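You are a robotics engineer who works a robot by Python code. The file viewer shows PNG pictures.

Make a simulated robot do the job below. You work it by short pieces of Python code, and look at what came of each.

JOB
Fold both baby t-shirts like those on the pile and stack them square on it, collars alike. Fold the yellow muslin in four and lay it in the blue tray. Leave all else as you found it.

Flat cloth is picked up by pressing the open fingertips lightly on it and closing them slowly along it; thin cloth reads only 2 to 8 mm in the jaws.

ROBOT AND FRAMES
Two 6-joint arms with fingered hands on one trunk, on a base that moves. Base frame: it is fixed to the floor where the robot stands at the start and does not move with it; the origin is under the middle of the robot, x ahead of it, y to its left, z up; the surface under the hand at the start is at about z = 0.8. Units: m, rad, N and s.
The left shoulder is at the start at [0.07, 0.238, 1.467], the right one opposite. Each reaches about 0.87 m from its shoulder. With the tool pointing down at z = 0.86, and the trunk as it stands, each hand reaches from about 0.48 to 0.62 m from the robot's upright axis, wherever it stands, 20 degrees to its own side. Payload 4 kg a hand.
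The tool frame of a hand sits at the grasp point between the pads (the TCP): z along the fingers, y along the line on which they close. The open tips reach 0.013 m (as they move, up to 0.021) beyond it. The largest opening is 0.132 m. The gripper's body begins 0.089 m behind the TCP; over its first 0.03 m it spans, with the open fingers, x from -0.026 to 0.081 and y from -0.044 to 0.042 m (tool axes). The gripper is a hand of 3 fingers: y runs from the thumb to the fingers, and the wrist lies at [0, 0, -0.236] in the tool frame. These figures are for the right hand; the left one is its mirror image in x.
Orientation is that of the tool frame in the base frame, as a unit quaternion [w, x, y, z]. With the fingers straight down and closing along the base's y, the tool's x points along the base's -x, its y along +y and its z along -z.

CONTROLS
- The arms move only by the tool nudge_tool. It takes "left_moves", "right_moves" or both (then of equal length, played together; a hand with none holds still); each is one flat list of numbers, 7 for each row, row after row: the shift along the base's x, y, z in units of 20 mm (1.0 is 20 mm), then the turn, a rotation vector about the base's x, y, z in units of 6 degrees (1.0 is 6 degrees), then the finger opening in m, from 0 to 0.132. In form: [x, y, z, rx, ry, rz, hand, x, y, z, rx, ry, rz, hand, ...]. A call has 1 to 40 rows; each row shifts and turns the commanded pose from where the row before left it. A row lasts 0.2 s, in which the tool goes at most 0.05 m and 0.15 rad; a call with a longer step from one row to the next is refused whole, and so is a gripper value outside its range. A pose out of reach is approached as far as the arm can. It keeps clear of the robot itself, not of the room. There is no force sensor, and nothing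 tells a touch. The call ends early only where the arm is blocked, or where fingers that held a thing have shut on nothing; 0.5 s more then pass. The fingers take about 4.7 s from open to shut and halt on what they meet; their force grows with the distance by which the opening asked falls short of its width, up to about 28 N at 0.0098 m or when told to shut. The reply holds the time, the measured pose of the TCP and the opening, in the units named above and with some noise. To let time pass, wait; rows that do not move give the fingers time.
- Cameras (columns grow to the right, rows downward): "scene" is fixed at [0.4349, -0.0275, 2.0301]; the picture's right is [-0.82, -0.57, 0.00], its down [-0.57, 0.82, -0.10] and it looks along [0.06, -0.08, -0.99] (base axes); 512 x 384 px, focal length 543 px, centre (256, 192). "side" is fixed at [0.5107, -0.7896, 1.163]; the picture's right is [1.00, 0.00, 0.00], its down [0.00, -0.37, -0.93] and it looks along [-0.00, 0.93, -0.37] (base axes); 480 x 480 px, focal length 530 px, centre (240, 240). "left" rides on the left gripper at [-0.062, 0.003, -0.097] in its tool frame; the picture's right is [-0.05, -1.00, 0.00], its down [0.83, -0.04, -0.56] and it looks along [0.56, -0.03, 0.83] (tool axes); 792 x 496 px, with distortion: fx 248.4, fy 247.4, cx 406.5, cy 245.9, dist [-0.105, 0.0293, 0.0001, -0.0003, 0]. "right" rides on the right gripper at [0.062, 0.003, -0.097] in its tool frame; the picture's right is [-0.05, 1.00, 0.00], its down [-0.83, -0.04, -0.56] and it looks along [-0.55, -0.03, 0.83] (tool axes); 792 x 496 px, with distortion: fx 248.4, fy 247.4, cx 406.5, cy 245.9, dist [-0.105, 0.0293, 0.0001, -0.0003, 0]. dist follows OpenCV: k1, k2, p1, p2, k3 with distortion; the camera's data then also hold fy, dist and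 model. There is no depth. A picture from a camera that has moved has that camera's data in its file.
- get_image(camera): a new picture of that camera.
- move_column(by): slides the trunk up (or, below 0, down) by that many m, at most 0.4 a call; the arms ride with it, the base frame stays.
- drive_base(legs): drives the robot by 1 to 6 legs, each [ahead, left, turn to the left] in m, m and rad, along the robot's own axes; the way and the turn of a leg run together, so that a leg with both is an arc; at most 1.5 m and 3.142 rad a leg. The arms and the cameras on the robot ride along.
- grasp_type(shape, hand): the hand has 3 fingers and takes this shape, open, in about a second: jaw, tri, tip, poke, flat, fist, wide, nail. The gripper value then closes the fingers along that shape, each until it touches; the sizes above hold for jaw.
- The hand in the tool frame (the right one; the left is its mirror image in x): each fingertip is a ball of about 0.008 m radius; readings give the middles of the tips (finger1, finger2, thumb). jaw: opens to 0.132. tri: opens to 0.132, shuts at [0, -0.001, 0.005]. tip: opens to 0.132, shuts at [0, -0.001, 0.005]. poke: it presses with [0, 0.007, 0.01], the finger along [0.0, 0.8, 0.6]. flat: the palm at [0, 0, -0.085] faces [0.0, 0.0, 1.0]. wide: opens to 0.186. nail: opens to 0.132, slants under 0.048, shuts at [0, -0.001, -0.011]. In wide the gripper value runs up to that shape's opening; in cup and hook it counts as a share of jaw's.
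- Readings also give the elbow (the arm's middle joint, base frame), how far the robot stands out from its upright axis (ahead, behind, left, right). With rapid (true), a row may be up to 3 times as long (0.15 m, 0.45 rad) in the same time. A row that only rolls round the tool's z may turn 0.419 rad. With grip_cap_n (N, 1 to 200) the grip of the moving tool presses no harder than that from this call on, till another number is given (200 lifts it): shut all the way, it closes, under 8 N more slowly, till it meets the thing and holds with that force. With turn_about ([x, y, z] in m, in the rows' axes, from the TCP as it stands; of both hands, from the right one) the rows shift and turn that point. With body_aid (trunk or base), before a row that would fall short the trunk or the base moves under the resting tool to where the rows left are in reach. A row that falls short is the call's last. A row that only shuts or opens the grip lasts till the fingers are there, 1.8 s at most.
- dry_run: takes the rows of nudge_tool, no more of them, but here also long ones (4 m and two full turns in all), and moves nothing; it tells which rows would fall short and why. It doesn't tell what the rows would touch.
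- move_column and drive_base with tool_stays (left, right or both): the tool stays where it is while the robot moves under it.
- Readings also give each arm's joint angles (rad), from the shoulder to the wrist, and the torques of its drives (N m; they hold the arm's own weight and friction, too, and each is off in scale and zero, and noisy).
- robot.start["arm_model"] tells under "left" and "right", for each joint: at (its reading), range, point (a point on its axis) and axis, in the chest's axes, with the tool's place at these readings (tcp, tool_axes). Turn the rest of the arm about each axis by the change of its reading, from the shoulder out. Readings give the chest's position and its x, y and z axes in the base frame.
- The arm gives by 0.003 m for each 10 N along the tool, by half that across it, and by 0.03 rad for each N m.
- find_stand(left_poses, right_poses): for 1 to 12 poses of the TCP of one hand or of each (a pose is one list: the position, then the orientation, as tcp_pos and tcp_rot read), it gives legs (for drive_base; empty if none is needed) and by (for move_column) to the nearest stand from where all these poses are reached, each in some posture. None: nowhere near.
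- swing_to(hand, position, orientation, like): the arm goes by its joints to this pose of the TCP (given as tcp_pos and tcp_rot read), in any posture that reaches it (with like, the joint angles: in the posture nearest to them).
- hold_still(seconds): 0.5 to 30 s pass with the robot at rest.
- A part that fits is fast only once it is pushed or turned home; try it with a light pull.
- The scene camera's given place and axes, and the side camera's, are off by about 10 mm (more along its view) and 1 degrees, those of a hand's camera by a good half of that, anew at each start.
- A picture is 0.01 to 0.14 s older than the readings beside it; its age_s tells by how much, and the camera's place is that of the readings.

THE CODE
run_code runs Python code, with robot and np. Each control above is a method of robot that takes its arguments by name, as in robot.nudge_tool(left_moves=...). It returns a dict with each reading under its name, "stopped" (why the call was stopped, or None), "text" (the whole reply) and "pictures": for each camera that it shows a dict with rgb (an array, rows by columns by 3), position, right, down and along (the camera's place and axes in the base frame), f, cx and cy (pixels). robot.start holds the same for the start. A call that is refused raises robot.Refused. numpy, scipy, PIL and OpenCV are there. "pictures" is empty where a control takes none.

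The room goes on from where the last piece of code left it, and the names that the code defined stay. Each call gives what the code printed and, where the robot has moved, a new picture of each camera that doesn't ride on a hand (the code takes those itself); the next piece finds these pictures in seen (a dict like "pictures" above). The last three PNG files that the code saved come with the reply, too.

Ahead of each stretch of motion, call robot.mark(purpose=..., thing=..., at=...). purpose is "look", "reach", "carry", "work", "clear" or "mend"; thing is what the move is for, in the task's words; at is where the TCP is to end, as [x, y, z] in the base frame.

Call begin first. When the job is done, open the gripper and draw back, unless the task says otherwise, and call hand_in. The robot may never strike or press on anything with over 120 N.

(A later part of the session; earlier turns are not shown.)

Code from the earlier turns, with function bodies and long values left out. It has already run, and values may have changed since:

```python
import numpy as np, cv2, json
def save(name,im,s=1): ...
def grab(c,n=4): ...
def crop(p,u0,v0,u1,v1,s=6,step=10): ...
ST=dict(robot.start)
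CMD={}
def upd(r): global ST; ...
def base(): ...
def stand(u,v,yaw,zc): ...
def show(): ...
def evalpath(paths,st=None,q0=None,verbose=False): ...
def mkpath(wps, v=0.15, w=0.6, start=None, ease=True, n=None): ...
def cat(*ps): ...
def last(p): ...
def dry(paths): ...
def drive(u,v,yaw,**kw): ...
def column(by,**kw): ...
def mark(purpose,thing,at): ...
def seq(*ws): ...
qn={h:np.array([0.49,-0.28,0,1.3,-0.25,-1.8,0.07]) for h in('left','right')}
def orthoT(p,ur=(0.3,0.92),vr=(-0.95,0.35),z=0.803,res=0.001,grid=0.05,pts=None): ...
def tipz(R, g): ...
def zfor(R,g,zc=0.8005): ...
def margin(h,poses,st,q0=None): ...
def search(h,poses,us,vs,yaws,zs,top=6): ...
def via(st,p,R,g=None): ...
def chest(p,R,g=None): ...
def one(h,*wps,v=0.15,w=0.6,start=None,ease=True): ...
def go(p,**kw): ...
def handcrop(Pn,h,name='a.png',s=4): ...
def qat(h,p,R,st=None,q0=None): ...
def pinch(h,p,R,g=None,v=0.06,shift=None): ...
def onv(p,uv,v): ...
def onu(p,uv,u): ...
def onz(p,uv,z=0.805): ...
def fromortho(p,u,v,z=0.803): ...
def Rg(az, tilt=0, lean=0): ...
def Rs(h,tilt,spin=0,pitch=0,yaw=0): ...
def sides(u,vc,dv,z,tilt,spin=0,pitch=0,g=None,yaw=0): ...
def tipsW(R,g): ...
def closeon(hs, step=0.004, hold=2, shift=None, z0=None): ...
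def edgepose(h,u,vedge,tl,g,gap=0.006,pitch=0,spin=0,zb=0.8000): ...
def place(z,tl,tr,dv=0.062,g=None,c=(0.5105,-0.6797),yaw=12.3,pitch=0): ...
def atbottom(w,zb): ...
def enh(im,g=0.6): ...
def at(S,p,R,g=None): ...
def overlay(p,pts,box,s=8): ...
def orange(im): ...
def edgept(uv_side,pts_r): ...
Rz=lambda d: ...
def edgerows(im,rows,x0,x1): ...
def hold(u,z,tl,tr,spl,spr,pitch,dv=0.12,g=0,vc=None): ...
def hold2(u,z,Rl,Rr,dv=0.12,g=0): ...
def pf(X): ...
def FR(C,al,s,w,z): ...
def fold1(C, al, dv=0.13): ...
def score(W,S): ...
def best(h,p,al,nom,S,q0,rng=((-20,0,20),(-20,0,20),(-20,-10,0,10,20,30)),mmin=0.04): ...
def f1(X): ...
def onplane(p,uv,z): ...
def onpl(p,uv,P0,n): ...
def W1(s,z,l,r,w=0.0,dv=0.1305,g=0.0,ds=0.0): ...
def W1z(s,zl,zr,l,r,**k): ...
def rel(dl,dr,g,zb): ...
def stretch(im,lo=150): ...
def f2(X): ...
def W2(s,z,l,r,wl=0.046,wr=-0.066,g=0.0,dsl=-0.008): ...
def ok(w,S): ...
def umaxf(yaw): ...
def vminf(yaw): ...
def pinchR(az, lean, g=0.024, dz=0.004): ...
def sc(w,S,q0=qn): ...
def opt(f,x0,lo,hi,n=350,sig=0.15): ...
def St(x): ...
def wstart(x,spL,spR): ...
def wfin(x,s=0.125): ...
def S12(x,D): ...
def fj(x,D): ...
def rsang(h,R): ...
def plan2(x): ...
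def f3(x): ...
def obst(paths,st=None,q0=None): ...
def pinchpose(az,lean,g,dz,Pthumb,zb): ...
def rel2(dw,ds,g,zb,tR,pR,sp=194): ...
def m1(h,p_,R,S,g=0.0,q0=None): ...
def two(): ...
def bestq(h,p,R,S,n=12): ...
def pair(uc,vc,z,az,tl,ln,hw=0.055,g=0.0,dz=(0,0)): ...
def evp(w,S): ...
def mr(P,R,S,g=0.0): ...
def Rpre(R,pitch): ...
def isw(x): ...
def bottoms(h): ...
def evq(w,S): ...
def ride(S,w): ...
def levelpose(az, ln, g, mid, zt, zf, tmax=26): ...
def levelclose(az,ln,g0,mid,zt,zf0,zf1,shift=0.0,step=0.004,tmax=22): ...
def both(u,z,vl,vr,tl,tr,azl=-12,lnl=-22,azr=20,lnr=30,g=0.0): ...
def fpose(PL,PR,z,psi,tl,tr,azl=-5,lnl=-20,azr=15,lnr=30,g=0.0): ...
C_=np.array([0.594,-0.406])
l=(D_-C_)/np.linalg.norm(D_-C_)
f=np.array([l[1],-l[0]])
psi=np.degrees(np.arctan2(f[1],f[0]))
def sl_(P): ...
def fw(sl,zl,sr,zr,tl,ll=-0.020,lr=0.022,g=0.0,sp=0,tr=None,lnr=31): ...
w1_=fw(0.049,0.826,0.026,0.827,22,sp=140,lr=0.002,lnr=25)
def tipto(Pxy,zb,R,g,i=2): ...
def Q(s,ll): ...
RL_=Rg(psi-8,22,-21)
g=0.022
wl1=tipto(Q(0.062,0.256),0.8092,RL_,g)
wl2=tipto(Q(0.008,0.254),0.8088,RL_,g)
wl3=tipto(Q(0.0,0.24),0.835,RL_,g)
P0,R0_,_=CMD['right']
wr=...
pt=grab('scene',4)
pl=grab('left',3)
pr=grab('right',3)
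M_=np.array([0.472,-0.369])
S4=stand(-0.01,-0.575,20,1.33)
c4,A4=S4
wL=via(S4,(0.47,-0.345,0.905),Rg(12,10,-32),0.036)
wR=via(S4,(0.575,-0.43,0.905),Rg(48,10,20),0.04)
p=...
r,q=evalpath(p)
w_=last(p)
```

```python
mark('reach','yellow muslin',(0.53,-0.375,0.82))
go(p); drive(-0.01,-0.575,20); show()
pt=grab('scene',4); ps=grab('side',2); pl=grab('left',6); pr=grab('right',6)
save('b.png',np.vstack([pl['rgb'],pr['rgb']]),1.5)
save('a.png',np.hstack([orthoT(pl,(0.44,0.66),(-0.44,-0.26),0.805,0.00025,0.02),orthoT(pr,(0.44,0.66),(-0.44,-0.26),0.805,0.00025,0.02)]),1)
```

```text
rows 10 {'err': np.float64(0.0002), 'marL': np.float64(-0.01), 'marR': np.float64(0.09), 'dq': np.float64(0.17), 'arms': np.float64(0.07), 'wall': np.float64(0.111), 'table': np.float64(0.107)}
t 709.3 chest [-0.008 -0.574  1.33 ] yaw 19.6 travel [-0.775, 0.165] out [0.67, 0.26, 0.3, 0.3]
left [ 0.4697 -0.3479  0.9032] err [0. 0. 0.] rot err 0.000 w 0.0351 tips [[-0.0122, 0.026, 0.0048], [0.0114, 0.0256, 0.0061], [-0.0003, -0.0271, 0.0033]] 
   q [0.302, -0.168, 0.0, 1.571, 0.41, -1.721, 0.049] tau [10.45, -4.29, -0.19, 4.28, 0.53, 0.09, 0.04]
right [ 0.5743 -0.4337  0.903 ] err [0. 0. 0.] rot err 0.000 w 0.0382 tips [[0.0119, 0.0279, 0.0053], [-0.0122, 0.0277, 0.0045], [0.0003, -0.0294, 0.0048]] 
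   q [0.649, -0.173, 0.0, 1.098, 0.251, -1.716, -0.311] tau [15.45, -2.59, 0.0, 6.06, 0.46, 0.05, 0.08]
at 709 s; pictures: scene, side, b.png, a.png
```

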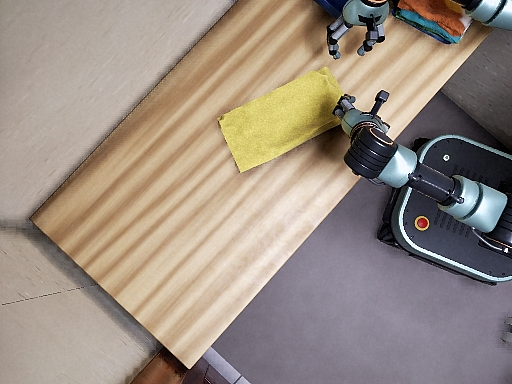

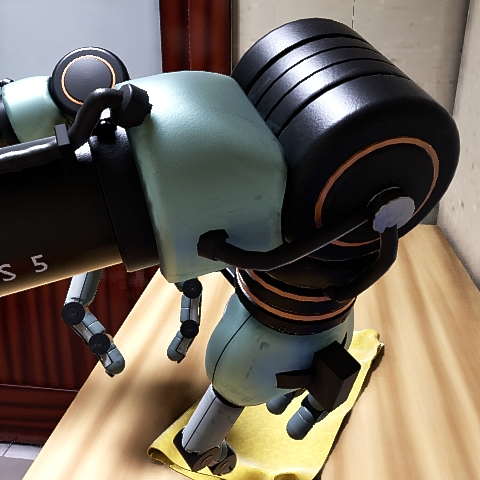

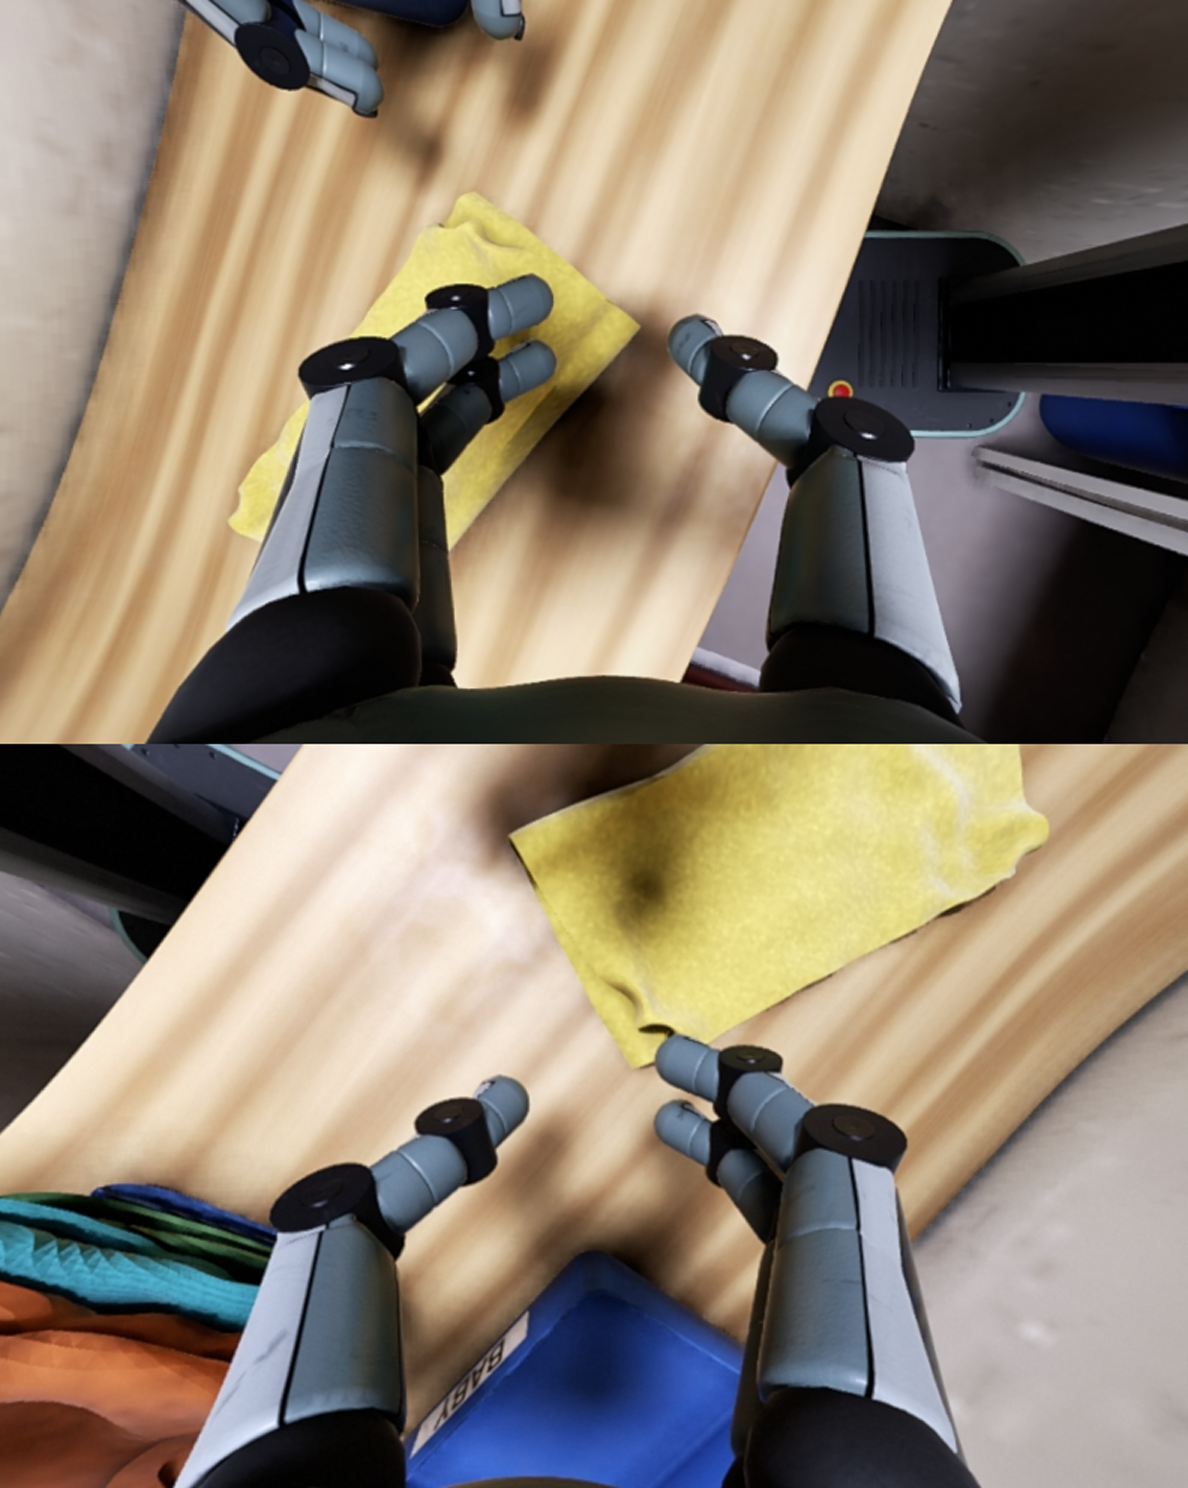

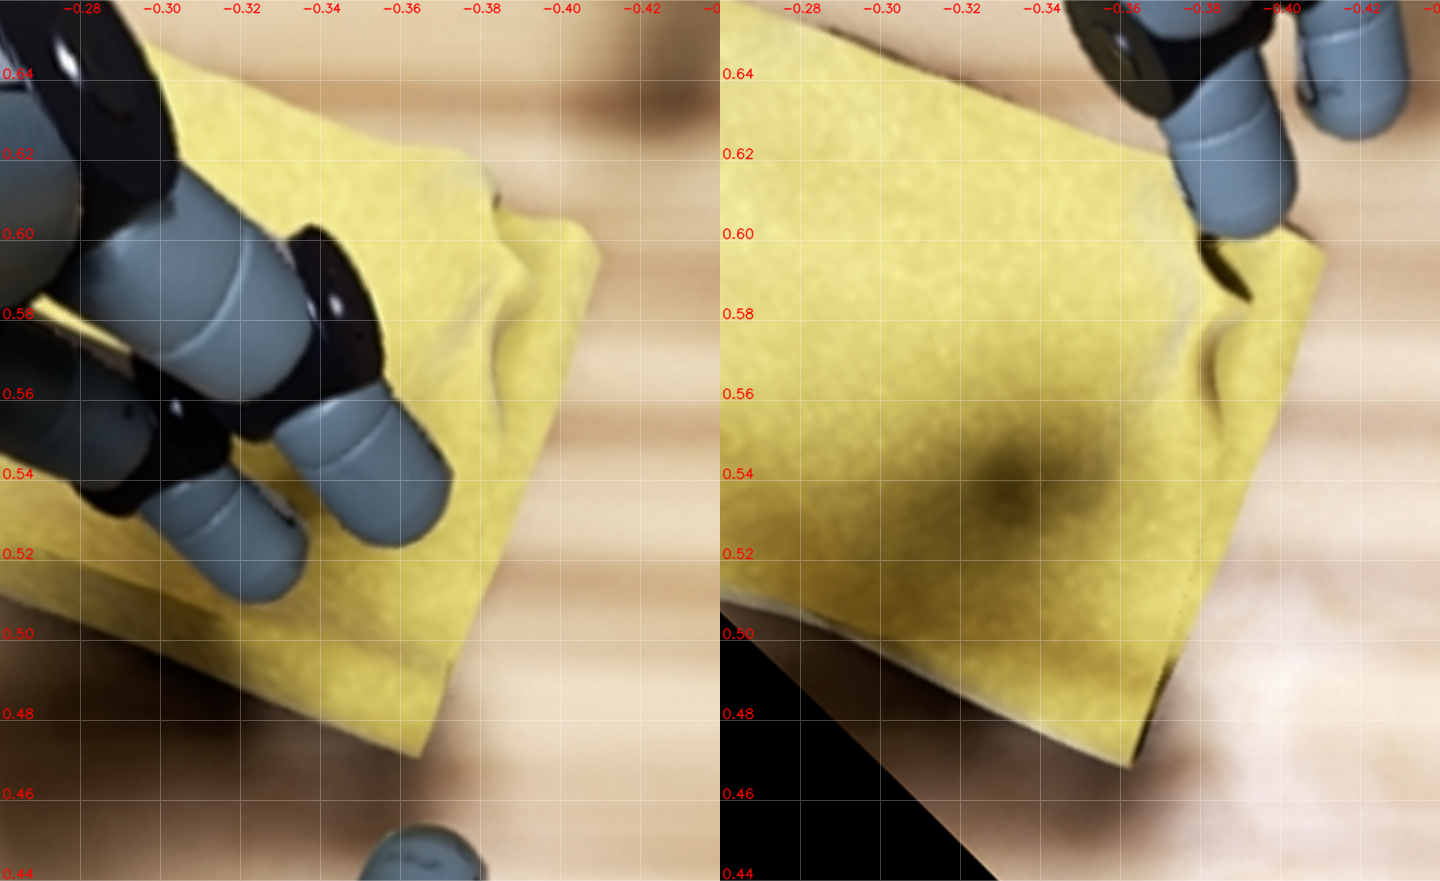

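```python
def plan(h,az,ln,g0,Pt,zf0,shift=0.0,tmax=20):
    d=np.array([np.cos(np.radians(az)),np.sin(np.radians(az))]); mid=np.array(Pt)+(g0/2+0.0085)*d
    w=levelpose(az,ln,g0,mid,0.8008,zf0); return w,levelclose(az,ln,g0,mid,0.8008,zf0,0.8025,shift=shift,tmax=tmax)
qc={h:np.array(ST[h+'_joint angles']) for h in('left','right')}
for azl,lnl,azr,lnr in ((20,-32,60,16),(15,-32,55,18),(20,-38,60,22),(10,-30,52,20)):
    wl_,cl=plan('left',azl,lnl,0.04,(0.459,-0.365),0.8055,shift=0.008); wr_,cr=plan('right',azr,lnr,0.04,(0.570,-0.411),0.8055,shift=0.002)
    p=mkpath({'left':[(wl_[0]+[0,0,0.025],wl_[1],0.04),wl_],'right':[(wr_[0]+[0,0,0.025],wr_[1],0.04),wr_]},v=0.08)
    pp=cat(p,{'left':cl,'right':cr}); print(azl,lnl,azr,lnr,evalpath(pp)[0],obst(pp)); print('   ',[x[:170] for x in dry(pp).split('\n') if 'fingertips' not in x])
```

```text
20 -32 60 16 {'err': np.float64(0.0191), 'marL': np.float64(-0.1), 'marR': np.float64(0.03), 'dq': np.float64(0.26), 'arms': np.float64(0.035), 'wall': np.float64(0.075), 'table': np.float64(0.053)} {'pile': 0.1, 'tray': 0.067}
    ["left hand would fall short: row 3, 4, 5, 6 (row 3: the arm would meet the robot's body; short by 0.012 m and 0.035 rad; the last pose is in reach with the trunk moved by ", 'right hand would fall short: row 7, 8 (row 7: the arm is stretched; short by 0.015 m and 0.0 rad; another posture of the arm reaches the last pose; with body_aid the robo']
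15 -32 55 18 {'err': np.float64(0.0102), 'marL': np.float64(-0.07), 'marR': np.float64(0.09), 'dq': np.float64(0.26), 'arms': np.float64(0.039), 'wall': np.float64(0.075), 'table': np.float64(0.053)} {'pile': 0.094, 'tray': 0.062}
    ["left hand would fall short: row 3, 4, 5 (row 3: the arm would meet the robot's body; short by 0.012 m and 0.017 rad; the last pose is in reach with the trunk moved by 0.0", 'right hand would fall short: row 7, 8 (row 7: the arm is stretched; short by 0.008 m and 0.0 rad; another posture of the arm reaches the last pose; with body_aid the robo']
20 -38 60 22 {'err': np.float64(0.027), 'marL': np.float64(-0.05), 'marR': np.float64(0.0), 'dq': np.float64(0.35), 'arms': np.float64(0.052), 'wall': np.float64(0.075), 'table': np.float64(0.049)} {'pile': 0.093, 'tray': 0.057}
    ['right hand would fall short: row 6, 7, 8 (row 6: the arm is stretched; short by 0.013 m and 0.035 rad; another posture of the arm reaches the last pose; with body_aid the']
10 -30 52 20 {'err': np.float64(0.0094), 'marL': np.float64(-0.07), 'marR': np.float64(0.09), 'dq': np.float64(0.18), 'arms': np.float64(0.042), 'wall': np.float64(0.075), 'table': np.float64(0.054)} {'pile': 0.089, 'tray': 0.057}
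    ["left hand would fall short: row 2, 3, 4, 5 (row 2: the arm would meet the robot's body; short by 0.004 m and 0.0 rad; the last pose is in reach with the trunk moved by 0.", 'right hand would fall short: row 7, 8 (row 7: the arm is stretched; short by 0.005 m and 0.0 rad; another posture of the arm reaches the last pose; with body_aid the robo']
at 709 s; pictures: scene, side
```

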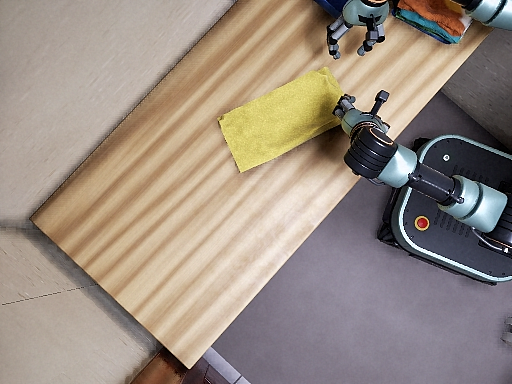

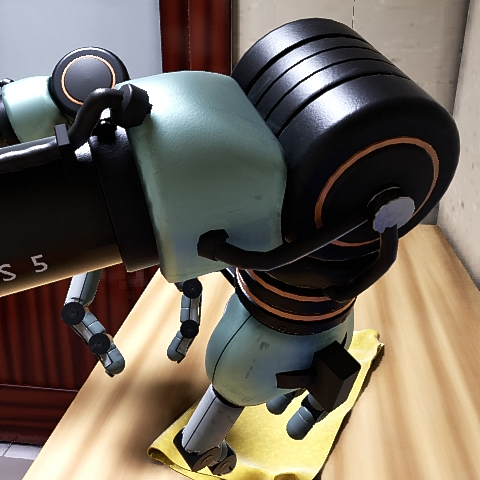

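```python
column(-0.03)
wl_,cl=plan('left',17,-38,0.04,(0.459,-0.366),0.8055,shift=0.008,tmax=21); wr_,cr=plan('right',58,17,0.04,(0.570,-0.411),0.8055,shift=0.002)
p=mkpath({'left':[(wl_[0]+[0,0,0.02],wl_[1],0.04)],'right':[(wr_[0]+[0,0,0.02],wr_[1],0.04)]},v=0.08)
p=cat(p,mkpath({'left':[wl_],'right':[wr_]},v=0.03,start=last(p)))
pc={'left':cl,'right':cr}; pp=cat(p,pc); print(evalpath(pp)[0],obst(pp)); t=dry(pp); print(t[:400])
if t.startswith('every'):
    go(p); print(bottoms('left'),bottoms('right')); pl0=grab('left',3); pr0=grab('right',3)
    go({h:pc[h][:5] for h in pc}); print(bottoms('left'),bottoms('right'),ST['left_gripper_width'],ST['right_gripper_width']); pl=grab('left',3); pr=grab('right',3)
    save('a.png',np.vstack([np.hstack([crop(enh(x['rgb'],0.9),310,150,500,290,4,20) for x in (pl0,pl)]),np.hstack([crop(enh(x['rgb'],0.9),300,160,490,300,4,20) for x in (pr0,pr)])]),1)
```

```text
{'err': np.float64(0.0002), 'marL': np.float64(-0.05), 'marR': np.float64(0.07), 'dq': np.float64(0.16), 'arms': np.float64(0.048), 'wall': np.float64(0.076), 'table': np.float64(0.048)} {'pile': 0.092, 'tray': 0.064}
every row is in reach
left fingertips at the last pose, as now bent (base frame): [[0.475, -0.41, 0.83], [0.472, -0.392, 0.815], [0.427, -0.421, 0.808]]
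right fingertips at the last pose, as now bent (base frame): [[0.548, -0.424, 0.823], [0.566, -0.439, 0.816], [0.519, -0.47, 0.801]]
rows 10 {'err': np.float64(0.0002), 'marL': np.float64(-0.03), 'marR': np.float64(0.09), 'dq': np.float64(0.16), 'arms': np.float64(0.053), 'wall': np.float64(0.076), 'table': np.float64(0.05)}
[[ 0.5142 -0.3547  0.8224]
 [ 0.5078 -0.3374  0.8073]
 [ 0.4618 -0.3702  0.8041]] [[ 0.5925 -0.3579  0.8143]
 [ 0.6121 -0.3704  0.808 ]
 [ 0.5714 -0.409   0.8035]]
rows 5 {'err': np.float64(0.0002), 'marL': np.float64(-0.05), 'marR': np.float64(0.1), 'dq': np.float64(0.06), 'arms': np.float64(0.053), 'wall': np.float64(0.075), 'table': np.float64(0.048)}
[[ 0.5092 -0.3563  0.82  ]
 [ 0.5028 -0.3387  0.8052]
 [ 0.4769 -0.3641  0.8036]] [[ 0.5857 -0.3682  0.8111]
 [ 0.604  -0.3829  0.8038]
 [ 0.58   -0.3958  0.8044]] 0.0191 0.016
at 715 s; pictures: scene, side, a.png
```

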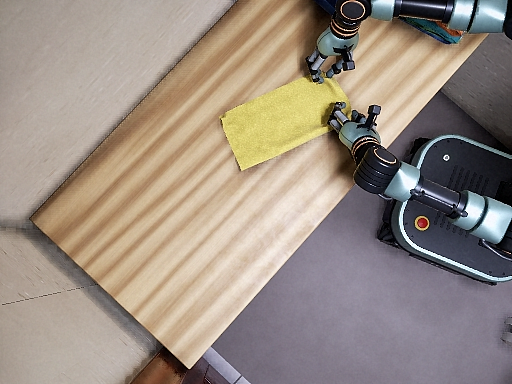

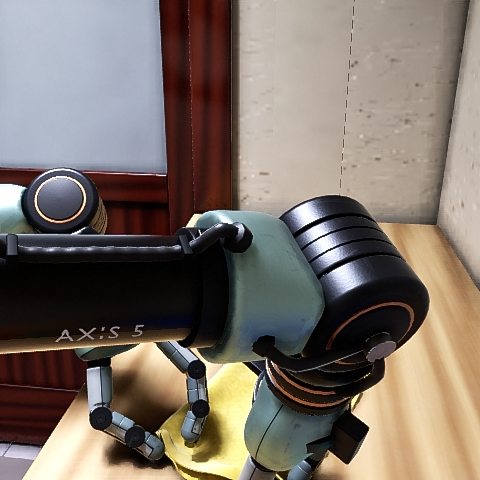

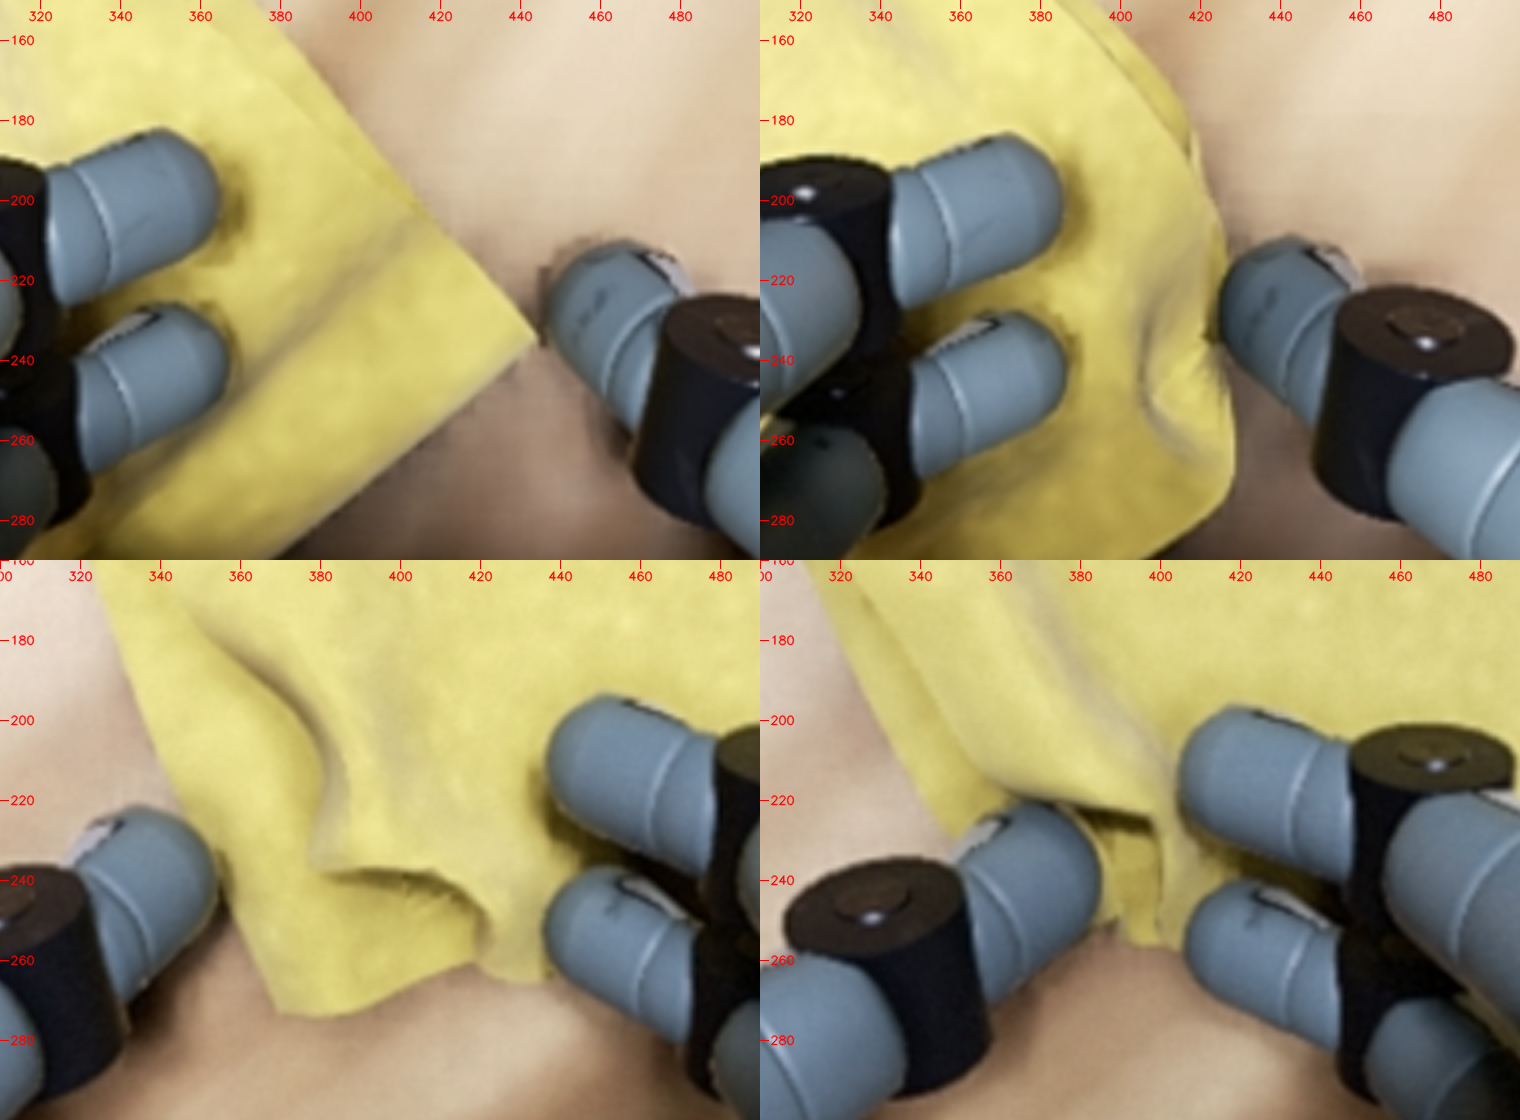

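```python
go({h:pc[h][5:] for h in pc}); print(ST['left_gripper_width'],ST['right_gripper_width'],ST['left_fingertips'],ST['right_fingertips'])
p=mkpath({h:[(CMD[h][0]+[0.006,0.012,0.035],None,0.0)] for h in CMD},v=0.05); go(p)
print(ST['left_gripper_width'],ST['right_gripper_width'],ST['left_fingertips'],ST['right_fingertips'])
pl=grab('left',4); pr=grab('right',4); ps=grab('side',3)
save('a.png',np.hstack([crop(enh(pl['rgb'],0.9),240,20,540,340,3,20),crop(enh(pr['rgb'],0.9),240,20,540,340,3,20)]),1)
```

```text
rows 7 {'err': np.float64(0.0001), 'marL': np.float64(-0.05), 'marR': np.float64(0.08), 'dq': np.float64(0.07), 'arms': np.float64(0.048), 'wall': np.float64(0.076), 'table': np.float64(0.048)}
0.0057 0.0048 [[-0.012, 0.0031, 0.0023], [0.0111, 0.0092, 0.0029], [0.0005, -0.0033, 0.0003]] [[0.0117, 0.0069, 0.0034], [-0.012, 0.0082, 0.0044], [0.0, -0.0046, 0.0003]]
rows 5 {'err': np.float64(0.0001), 'marL': np.float64(-0.04), 'marR': np.float64(0.06), 'dq': np.float64(0.02), 'arms': np.float64(0.048), 'wall': np.float64(0.076), 'table': np.float64(0.054)}
0.0042 0.0032 [[-0.012, 0.0031, 0.0023], [0.0121, 0.009, 0.0039], [0.0003, -0.0029, -0.0005]] [[0.0117, 0.0069, 0.0034], [-0.0118, 0.0076, 0.0039], [-0.0003, -0.0035, 0.0015]]
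at 718 s; pictures: scene, side, a.png
```

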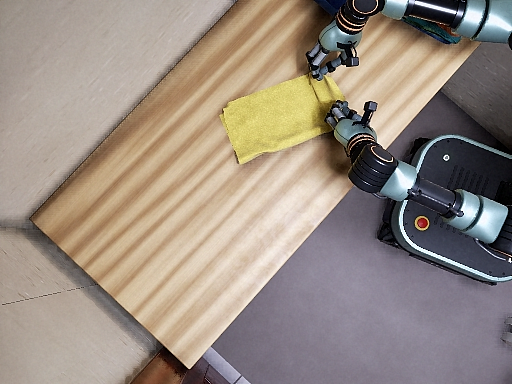

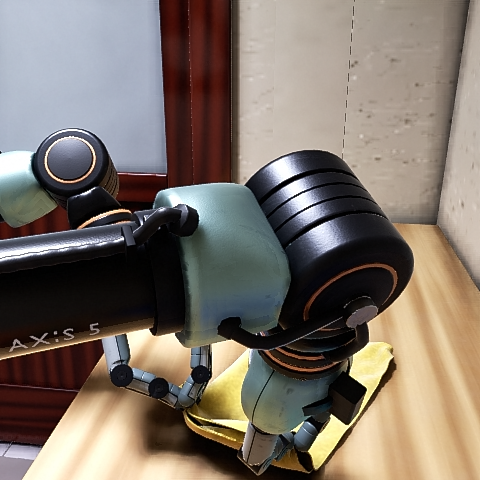

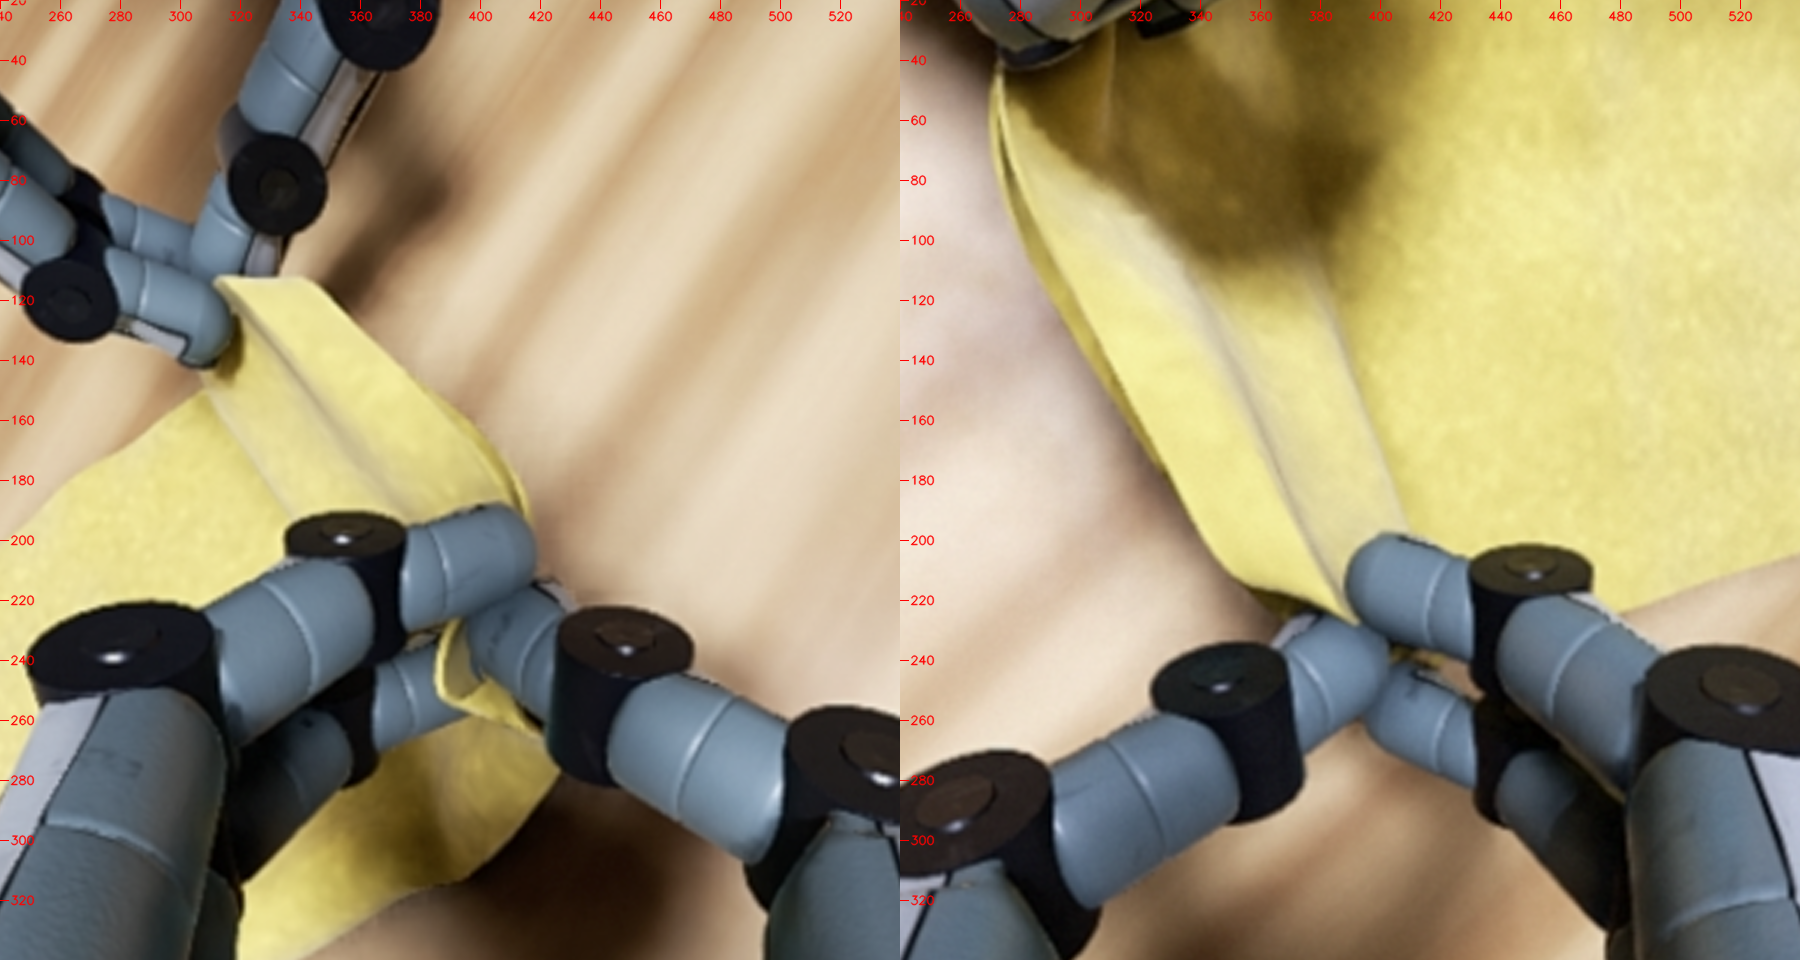

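```python
pt=grab('scene',5); ps=grab('side',6)
save('a.png',orthoT(pt,(0.44,0.75),(-0.45,-0.05),0.806,0.00042),1)
save('b.png',crop(enh(ps['rgb'],0.6),170,390,340,480,8,20),1)
```

```text
at 718 s; pictures: a.png, b.png
```

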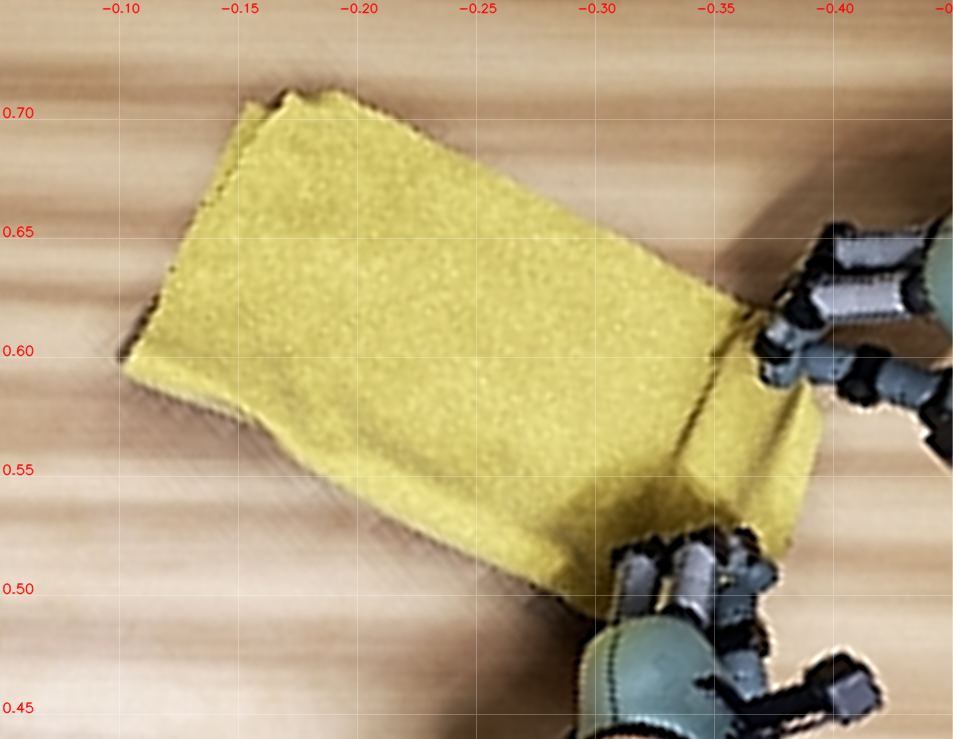

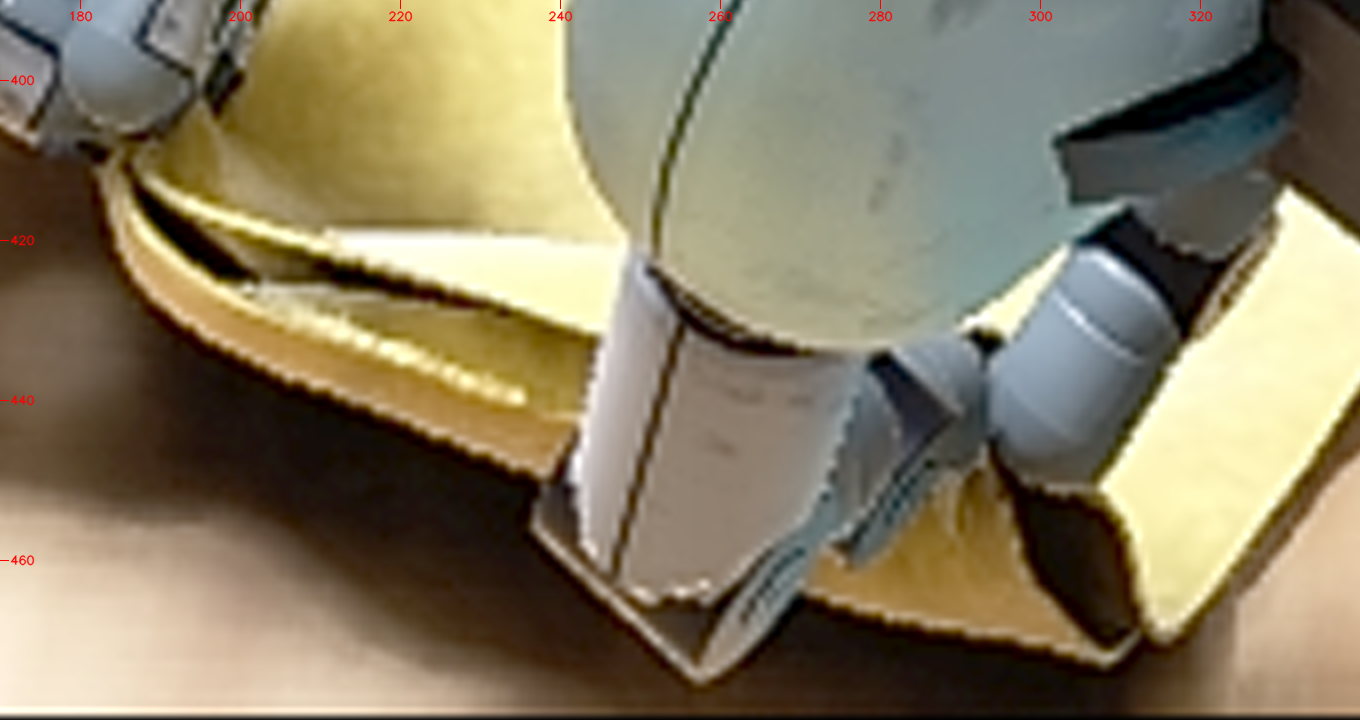

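```python
KP={'left':np.array([0.006,0.003,0.002]),'right':np.array([-0.003,0.002,0.003])}
cp={h:CMD[h][0]+CMD[h][1]@KP[h] for h in CMD}; d0=np.linalg.norm(cp['left']-cp['right']); print(cp,d0)
def hold(Cm,yaw,tl,azl=-42,azr=5,lnl=-30,lnr=33,d=None,g=0.0,dz=0.0,tr=None):
    # Cm: middle between the two pinches; yaw: heading of the strip's axis
    d=d or d0; e=np.array([-np.sin(np.radians(yaw)),np.cos(np.radians(yaw)),0]); o={}
    for h,s,az,ln,t in (('left',1,azl,lnl,tl),('right',-1,azr,lnr,tl if tr is None else tr)):
        R=Rg(yaw+az,t,ln); o[h]=(np.array(Cm)+s*e*d/2+[0,0,s*dz/2]-R@KP[h],R,g)
    return o
qc=qn
for zc in (1.29,1.32,1.36,1.42):
    S=stand(0.102,-0.592,0,zc); print('zc',zc)
    for (u_,z_),tls in (((0.68,1.135),((30,25),(40,32))),((0.68,1.08),((25,20),(35,28))),((0.74,0.99),((20,15),(30,25))),((0.785,0.895),((25,20),(35,30),(42,35))),((0.695,0.828),((8,3),(18,10)))):
        o=[]
        for tl,tr in tls:
            e=evq(hold((u_,-0.625,z_),0,tl,tr=tr),S); o.append((tl,tr,round(e['L']-10*e['err'],2),round(e['R']-10*e['err'],2),e['arms'],e['tray'],e['pile']))
        print('  ',u_,z_,o)
```

```text
{'left': array([ 0.50014486, -0.33600096,  0.84998899]), 'right': array([ 0.59613005, -0.3734485 ,  0.84796616])} 0.10305127618204418
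zc 1.29
   0.68 1.135 [(30, 25, -0.38, -0.38, 0.047, 0.273, 0.109), (40, 32, 0.03, 0.02, 0.059, 0.271, 0.098)]
   0.68 1.08 [(25, 20, -0.31, -0.31, 0.051, 0.219, 0.098), (35, 28, 0.04, 0.09, 0.058, 0.217, 0.091)]
   0.74 0.99 [(20, 15, 0.15, 0.21, 0.057, 0.137, 0.106), (30, 25, 0.15, 0.15, 0.058, 0.138, 0.092)]
   0.785 0.895 [(25, 20, -0.13, 0.18, 0.059, 0.052, 0.096), (35, 30, 0.2, 0.15, 0.058, 0.052, 0.069), (42, 35, 0.19, 0.11, 0.059, 0.053, 0.057)]
   0.695 0.828 [(8, 3, 0.03, 0.2, 0.056, 0.01, 0.048), (18, 10, 0.11, 0.16, 0.057, 0.005, 0.034)]
zc 1.32
   0.68 1.135 [(30, 25, -0.23, -0.23, 0.053, 0.273, 0.126), (40, 32, 0.07, 0.06, 0.059, 0.271, 0.119)]
   0.68 1.08 [(25, 20, -0.12, -0.06, 0.054, 0.219, 0.12), (35, 28, 0.07, 0.07, 0.058, 0.217, 0.116)]
   0.74 0.99 [(20, 15, 0.15, 0.2, 0.057, 0.137, 0.13), (30, 25, 0.14, 0.14, 0.058, 0.138, 0.115)]
   0.785 0.895 [(25, 20, -0.5, 0.04, 0.066, 0.052, 0.115), (35, 30, 0.21, 0.15, 0.058, 0.052, 0.088), (42, 35, 0.2, 0.12, 0.059, 0.053, 0.076)]
   0.695 0.828 [(8, 3, -0.37, 0.07, 0.062, 0.01, 0.048), (18, 10, 0.13, 0.16, 0.057, 0.005, 0.034)]
zc 1.36
   0.68 1.135 [(30, 25, -0.0, 0.09, 0.058, 0.272, 0.155), (40, 32, 0.06, 0.03, 0.059, 0.271, 0.151)]
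   0.68 1.08 [(25, 20, 0.04, 0.11, 0.057, 0.218, 0.151), (35, 28, 0.05, 0.05, 0.058, 0.217, 0.151)]
   0.74 0.99 [(20, 15, 0.16, 0.19, 0.057, 0.137, 0.147), (30, 25, 0.14, 0.13, 0.058, 0.138, 0.14)]
   0.785 0.895 [(25, 20, -0.65, -0.1, 0.075, 0.052, 0.125), (35, 30, -0.12, 0.09, 0.061, 0.052, 0.106), (42, 35, 0.13, 0.12, 0.059, 0.053, 0.095)]
   0.695 0.828 [(8, 3, -0.64, -0.1, 0.074, -0.002, 0.048), (18, 10, -0.17, 0.16, 0.057, 0.005, 0.034)]
zc 1.42
   0.68 1.135 [(30, 25, 0.06, 0.07, 0.058, 0.272, 0.203), (40, 32, 0.03, 0.01, 0.058, 0.271, 0.204)]
   0.68 1.08 [(25, 20, 0.06, 0.09, 0.057, 0.218, 0.183), (35, 28, 0.04, 0.03, 0.058, 0.217, 0.183)]
   0.74 0.99 [(20, 15, 0.17, 0.19, 0.057, 0.137, 0.147), (30, 25, 0.15, 0.12, 0.058, 0.138, 0.14)]
   0.785 0.895 [(25, 20, -0.92, -0.58, 0.093, 0.052, 0.125), (35, 30, -0.72, -0.21, 0.079, 0.052, 0.106), (42, 35, -0.5, -0.16, 0.07, 0.053, 0.095)]
   0.695 0.828 [(8, 3, -0.94, -0.88, 0.09, -0.001, 0.04), (18, 10, -0.7, -0.2, 0.078, -0.006, 0.034)]
at 718 s; pictures: none, as the robot has not moved
```

```python
mark('carry','yellow muslin',(0.68,-0.625,1.14))
column(0.02); c,A=base(); yb=np.degrees(np.arctan2(A[1,0],A[0,0])); end=c+A@np.array([0.575,-0.033,0]); print(end,yb)
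ws=[hold((0.555,-0.358,0.94),58,22,azl=-48,azr=-6,lnl=-36,lnr=22,tr=18),hold((0.553,-0.385,1.04),38,30,azl=-45,azr=0,lnl=-33,lnr=29,tr=25),hold((end[0],end[1],1.14),yb,40,tr=32)]
p=mkpath(seq(*ws),v=0.08); print(evalpath(p)[0],obst(p))
print([round(float(np.linalg.norm(a[0]+a[1]@KP['left']-b[0]-b[1]@KP['right'])),4) for a,b in zip(p['left'],p['right'])])
t=dry(p); print(t[:300])
```

```text
[ 0.54446823 -0.41099571  1.3176241 ] 19.58914066166061
{'err': np.float64(0.0001), 'marL': np.float64(-0.01), 'marR': np.float64(0.07), 'dq': np.float64(0.09), 'arms': np.float64(0.048), 'wall': np.float64(0.076), 'table': np.float64(0.112)} {'pile': 0.132, 'tray': 0.114}
[0.1031, 0.103, 0.1028, 0.1028, 0.1029, 0.1032, 0.1032, 0.103, 0.1029, 0.1028, 0.1028, 0.103, 0.1032, 0.1033, 0.1033, 0.1033, 0.1033, 0.1032, 0.1031, 0.1031]
every row is in reach
left fingertips at the last pose, as now bent (base frame): [[0.474, -0.435, 1.149], [0.49, -0.419, 1.139], [0.474, -0.424, 1.141]]
right fingertips at the last pose, as now bent (base frame): [[0.505, -0.51, 1.15], [0.511, -0.529, 1.137], [0.497, -0.521, 1.141]]
at 719 s; pictures: scene, side
```

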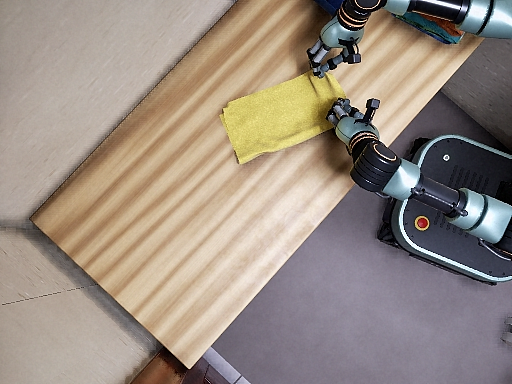

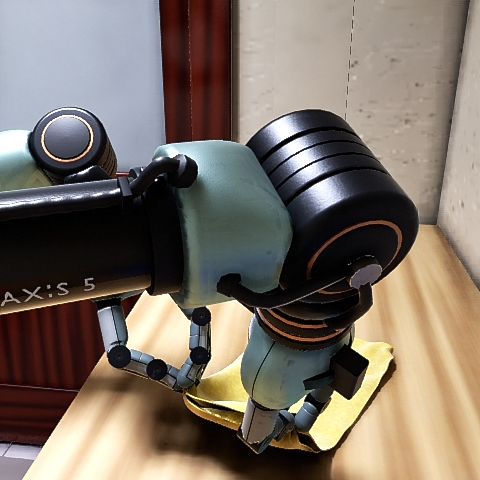

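```python
go(p); upd(robot.hold_still(seconds=1.5)); print(ST['left_fingertips'],ST['right_fingertips'])
pl=grab('left',1); pr=grab('right',1); ps=grab('side',1)
save('a.png',np.hstack([cv2.resize(enh(ps['rgb'],0.8),(992,992)),np.vstack([pl['rgb'],pr['rgb']])]),1)
```

```text
rows 20 {'err': np.float64(0.0001), 'marL': np.float64(-0.01), 'marR': np.float64(0.07), 'dq': np.float64(0.09), 'arms': np.float64(0.048), 'wall': np.float64(0.076), 'table': np.float64(0.112)}
[[-0.012, -0.0056, 0.0005], [0.0121, 0.0093, 0.0049], [-0.0002, -0.0019, 0.0014]] [[0.0117, 0.0069, 0.0034], [-0.0118, 0.0076, 0.0039], [-0.0003, -0.0035, 0.0015]]
at 726 s; pictures: scene, side, a.png
```

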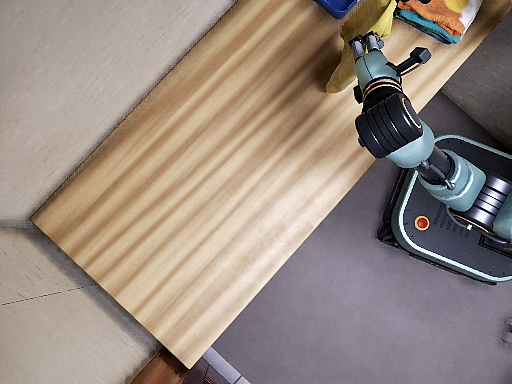

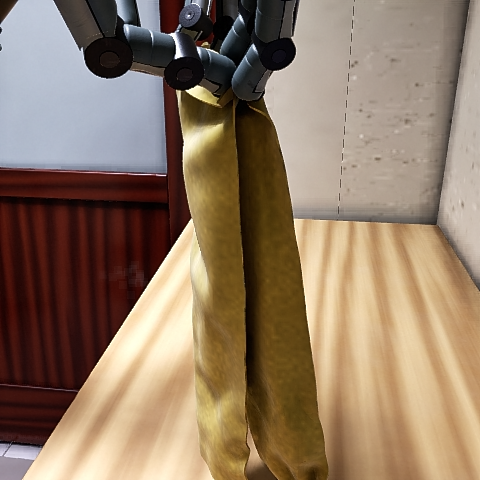

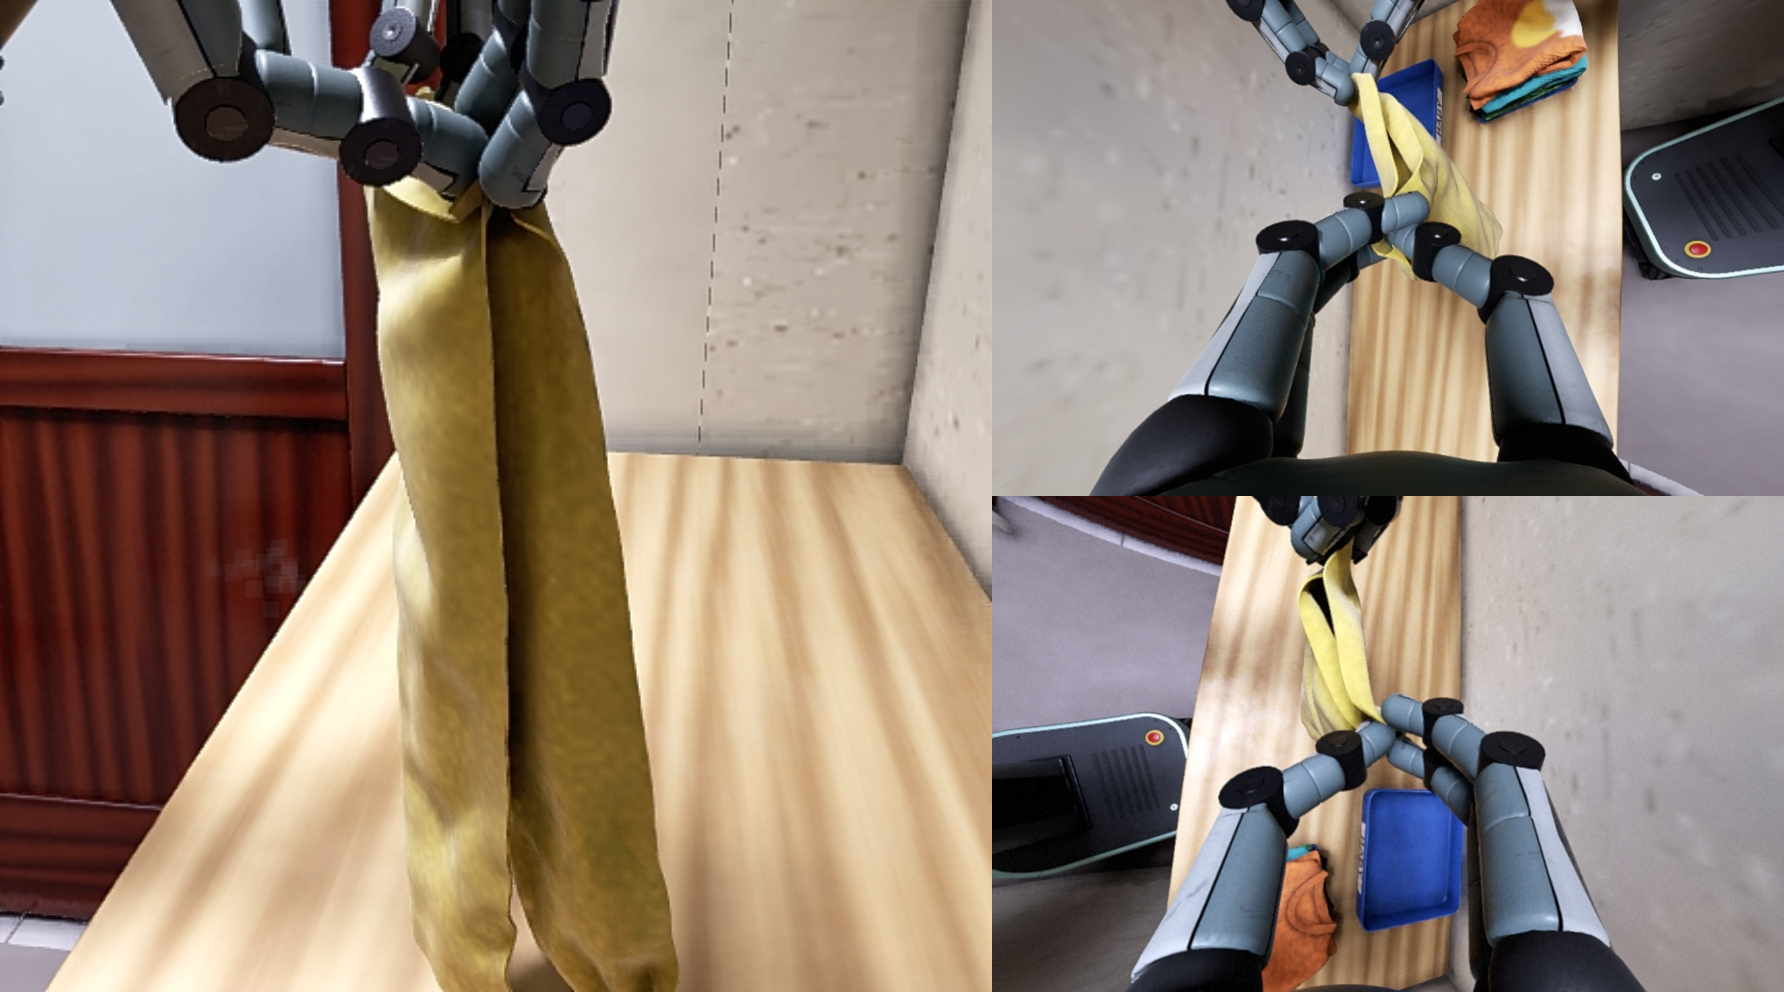

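```python
pl=grab('left',5); pr=grab('right',5); ps=grab('side',4); pt=grab('scene',5)
save('a.png',np.hstack([crop(enh(pl['rgb'],1.2),340,60,540,300,3.7,20)[:880],crop(enh(pr['rgb'],1.2),280,40,440,280,3.7,20)[:880],crop(enh(pt['rgb'],1.0),310,0,400,110,8,20)[:880]]),1)
save('b.png',crop(enh(ps['rgb'],0.7),170,380,350,480,6,20),1)
```

```text
at 726 s; pictures: b.png
```

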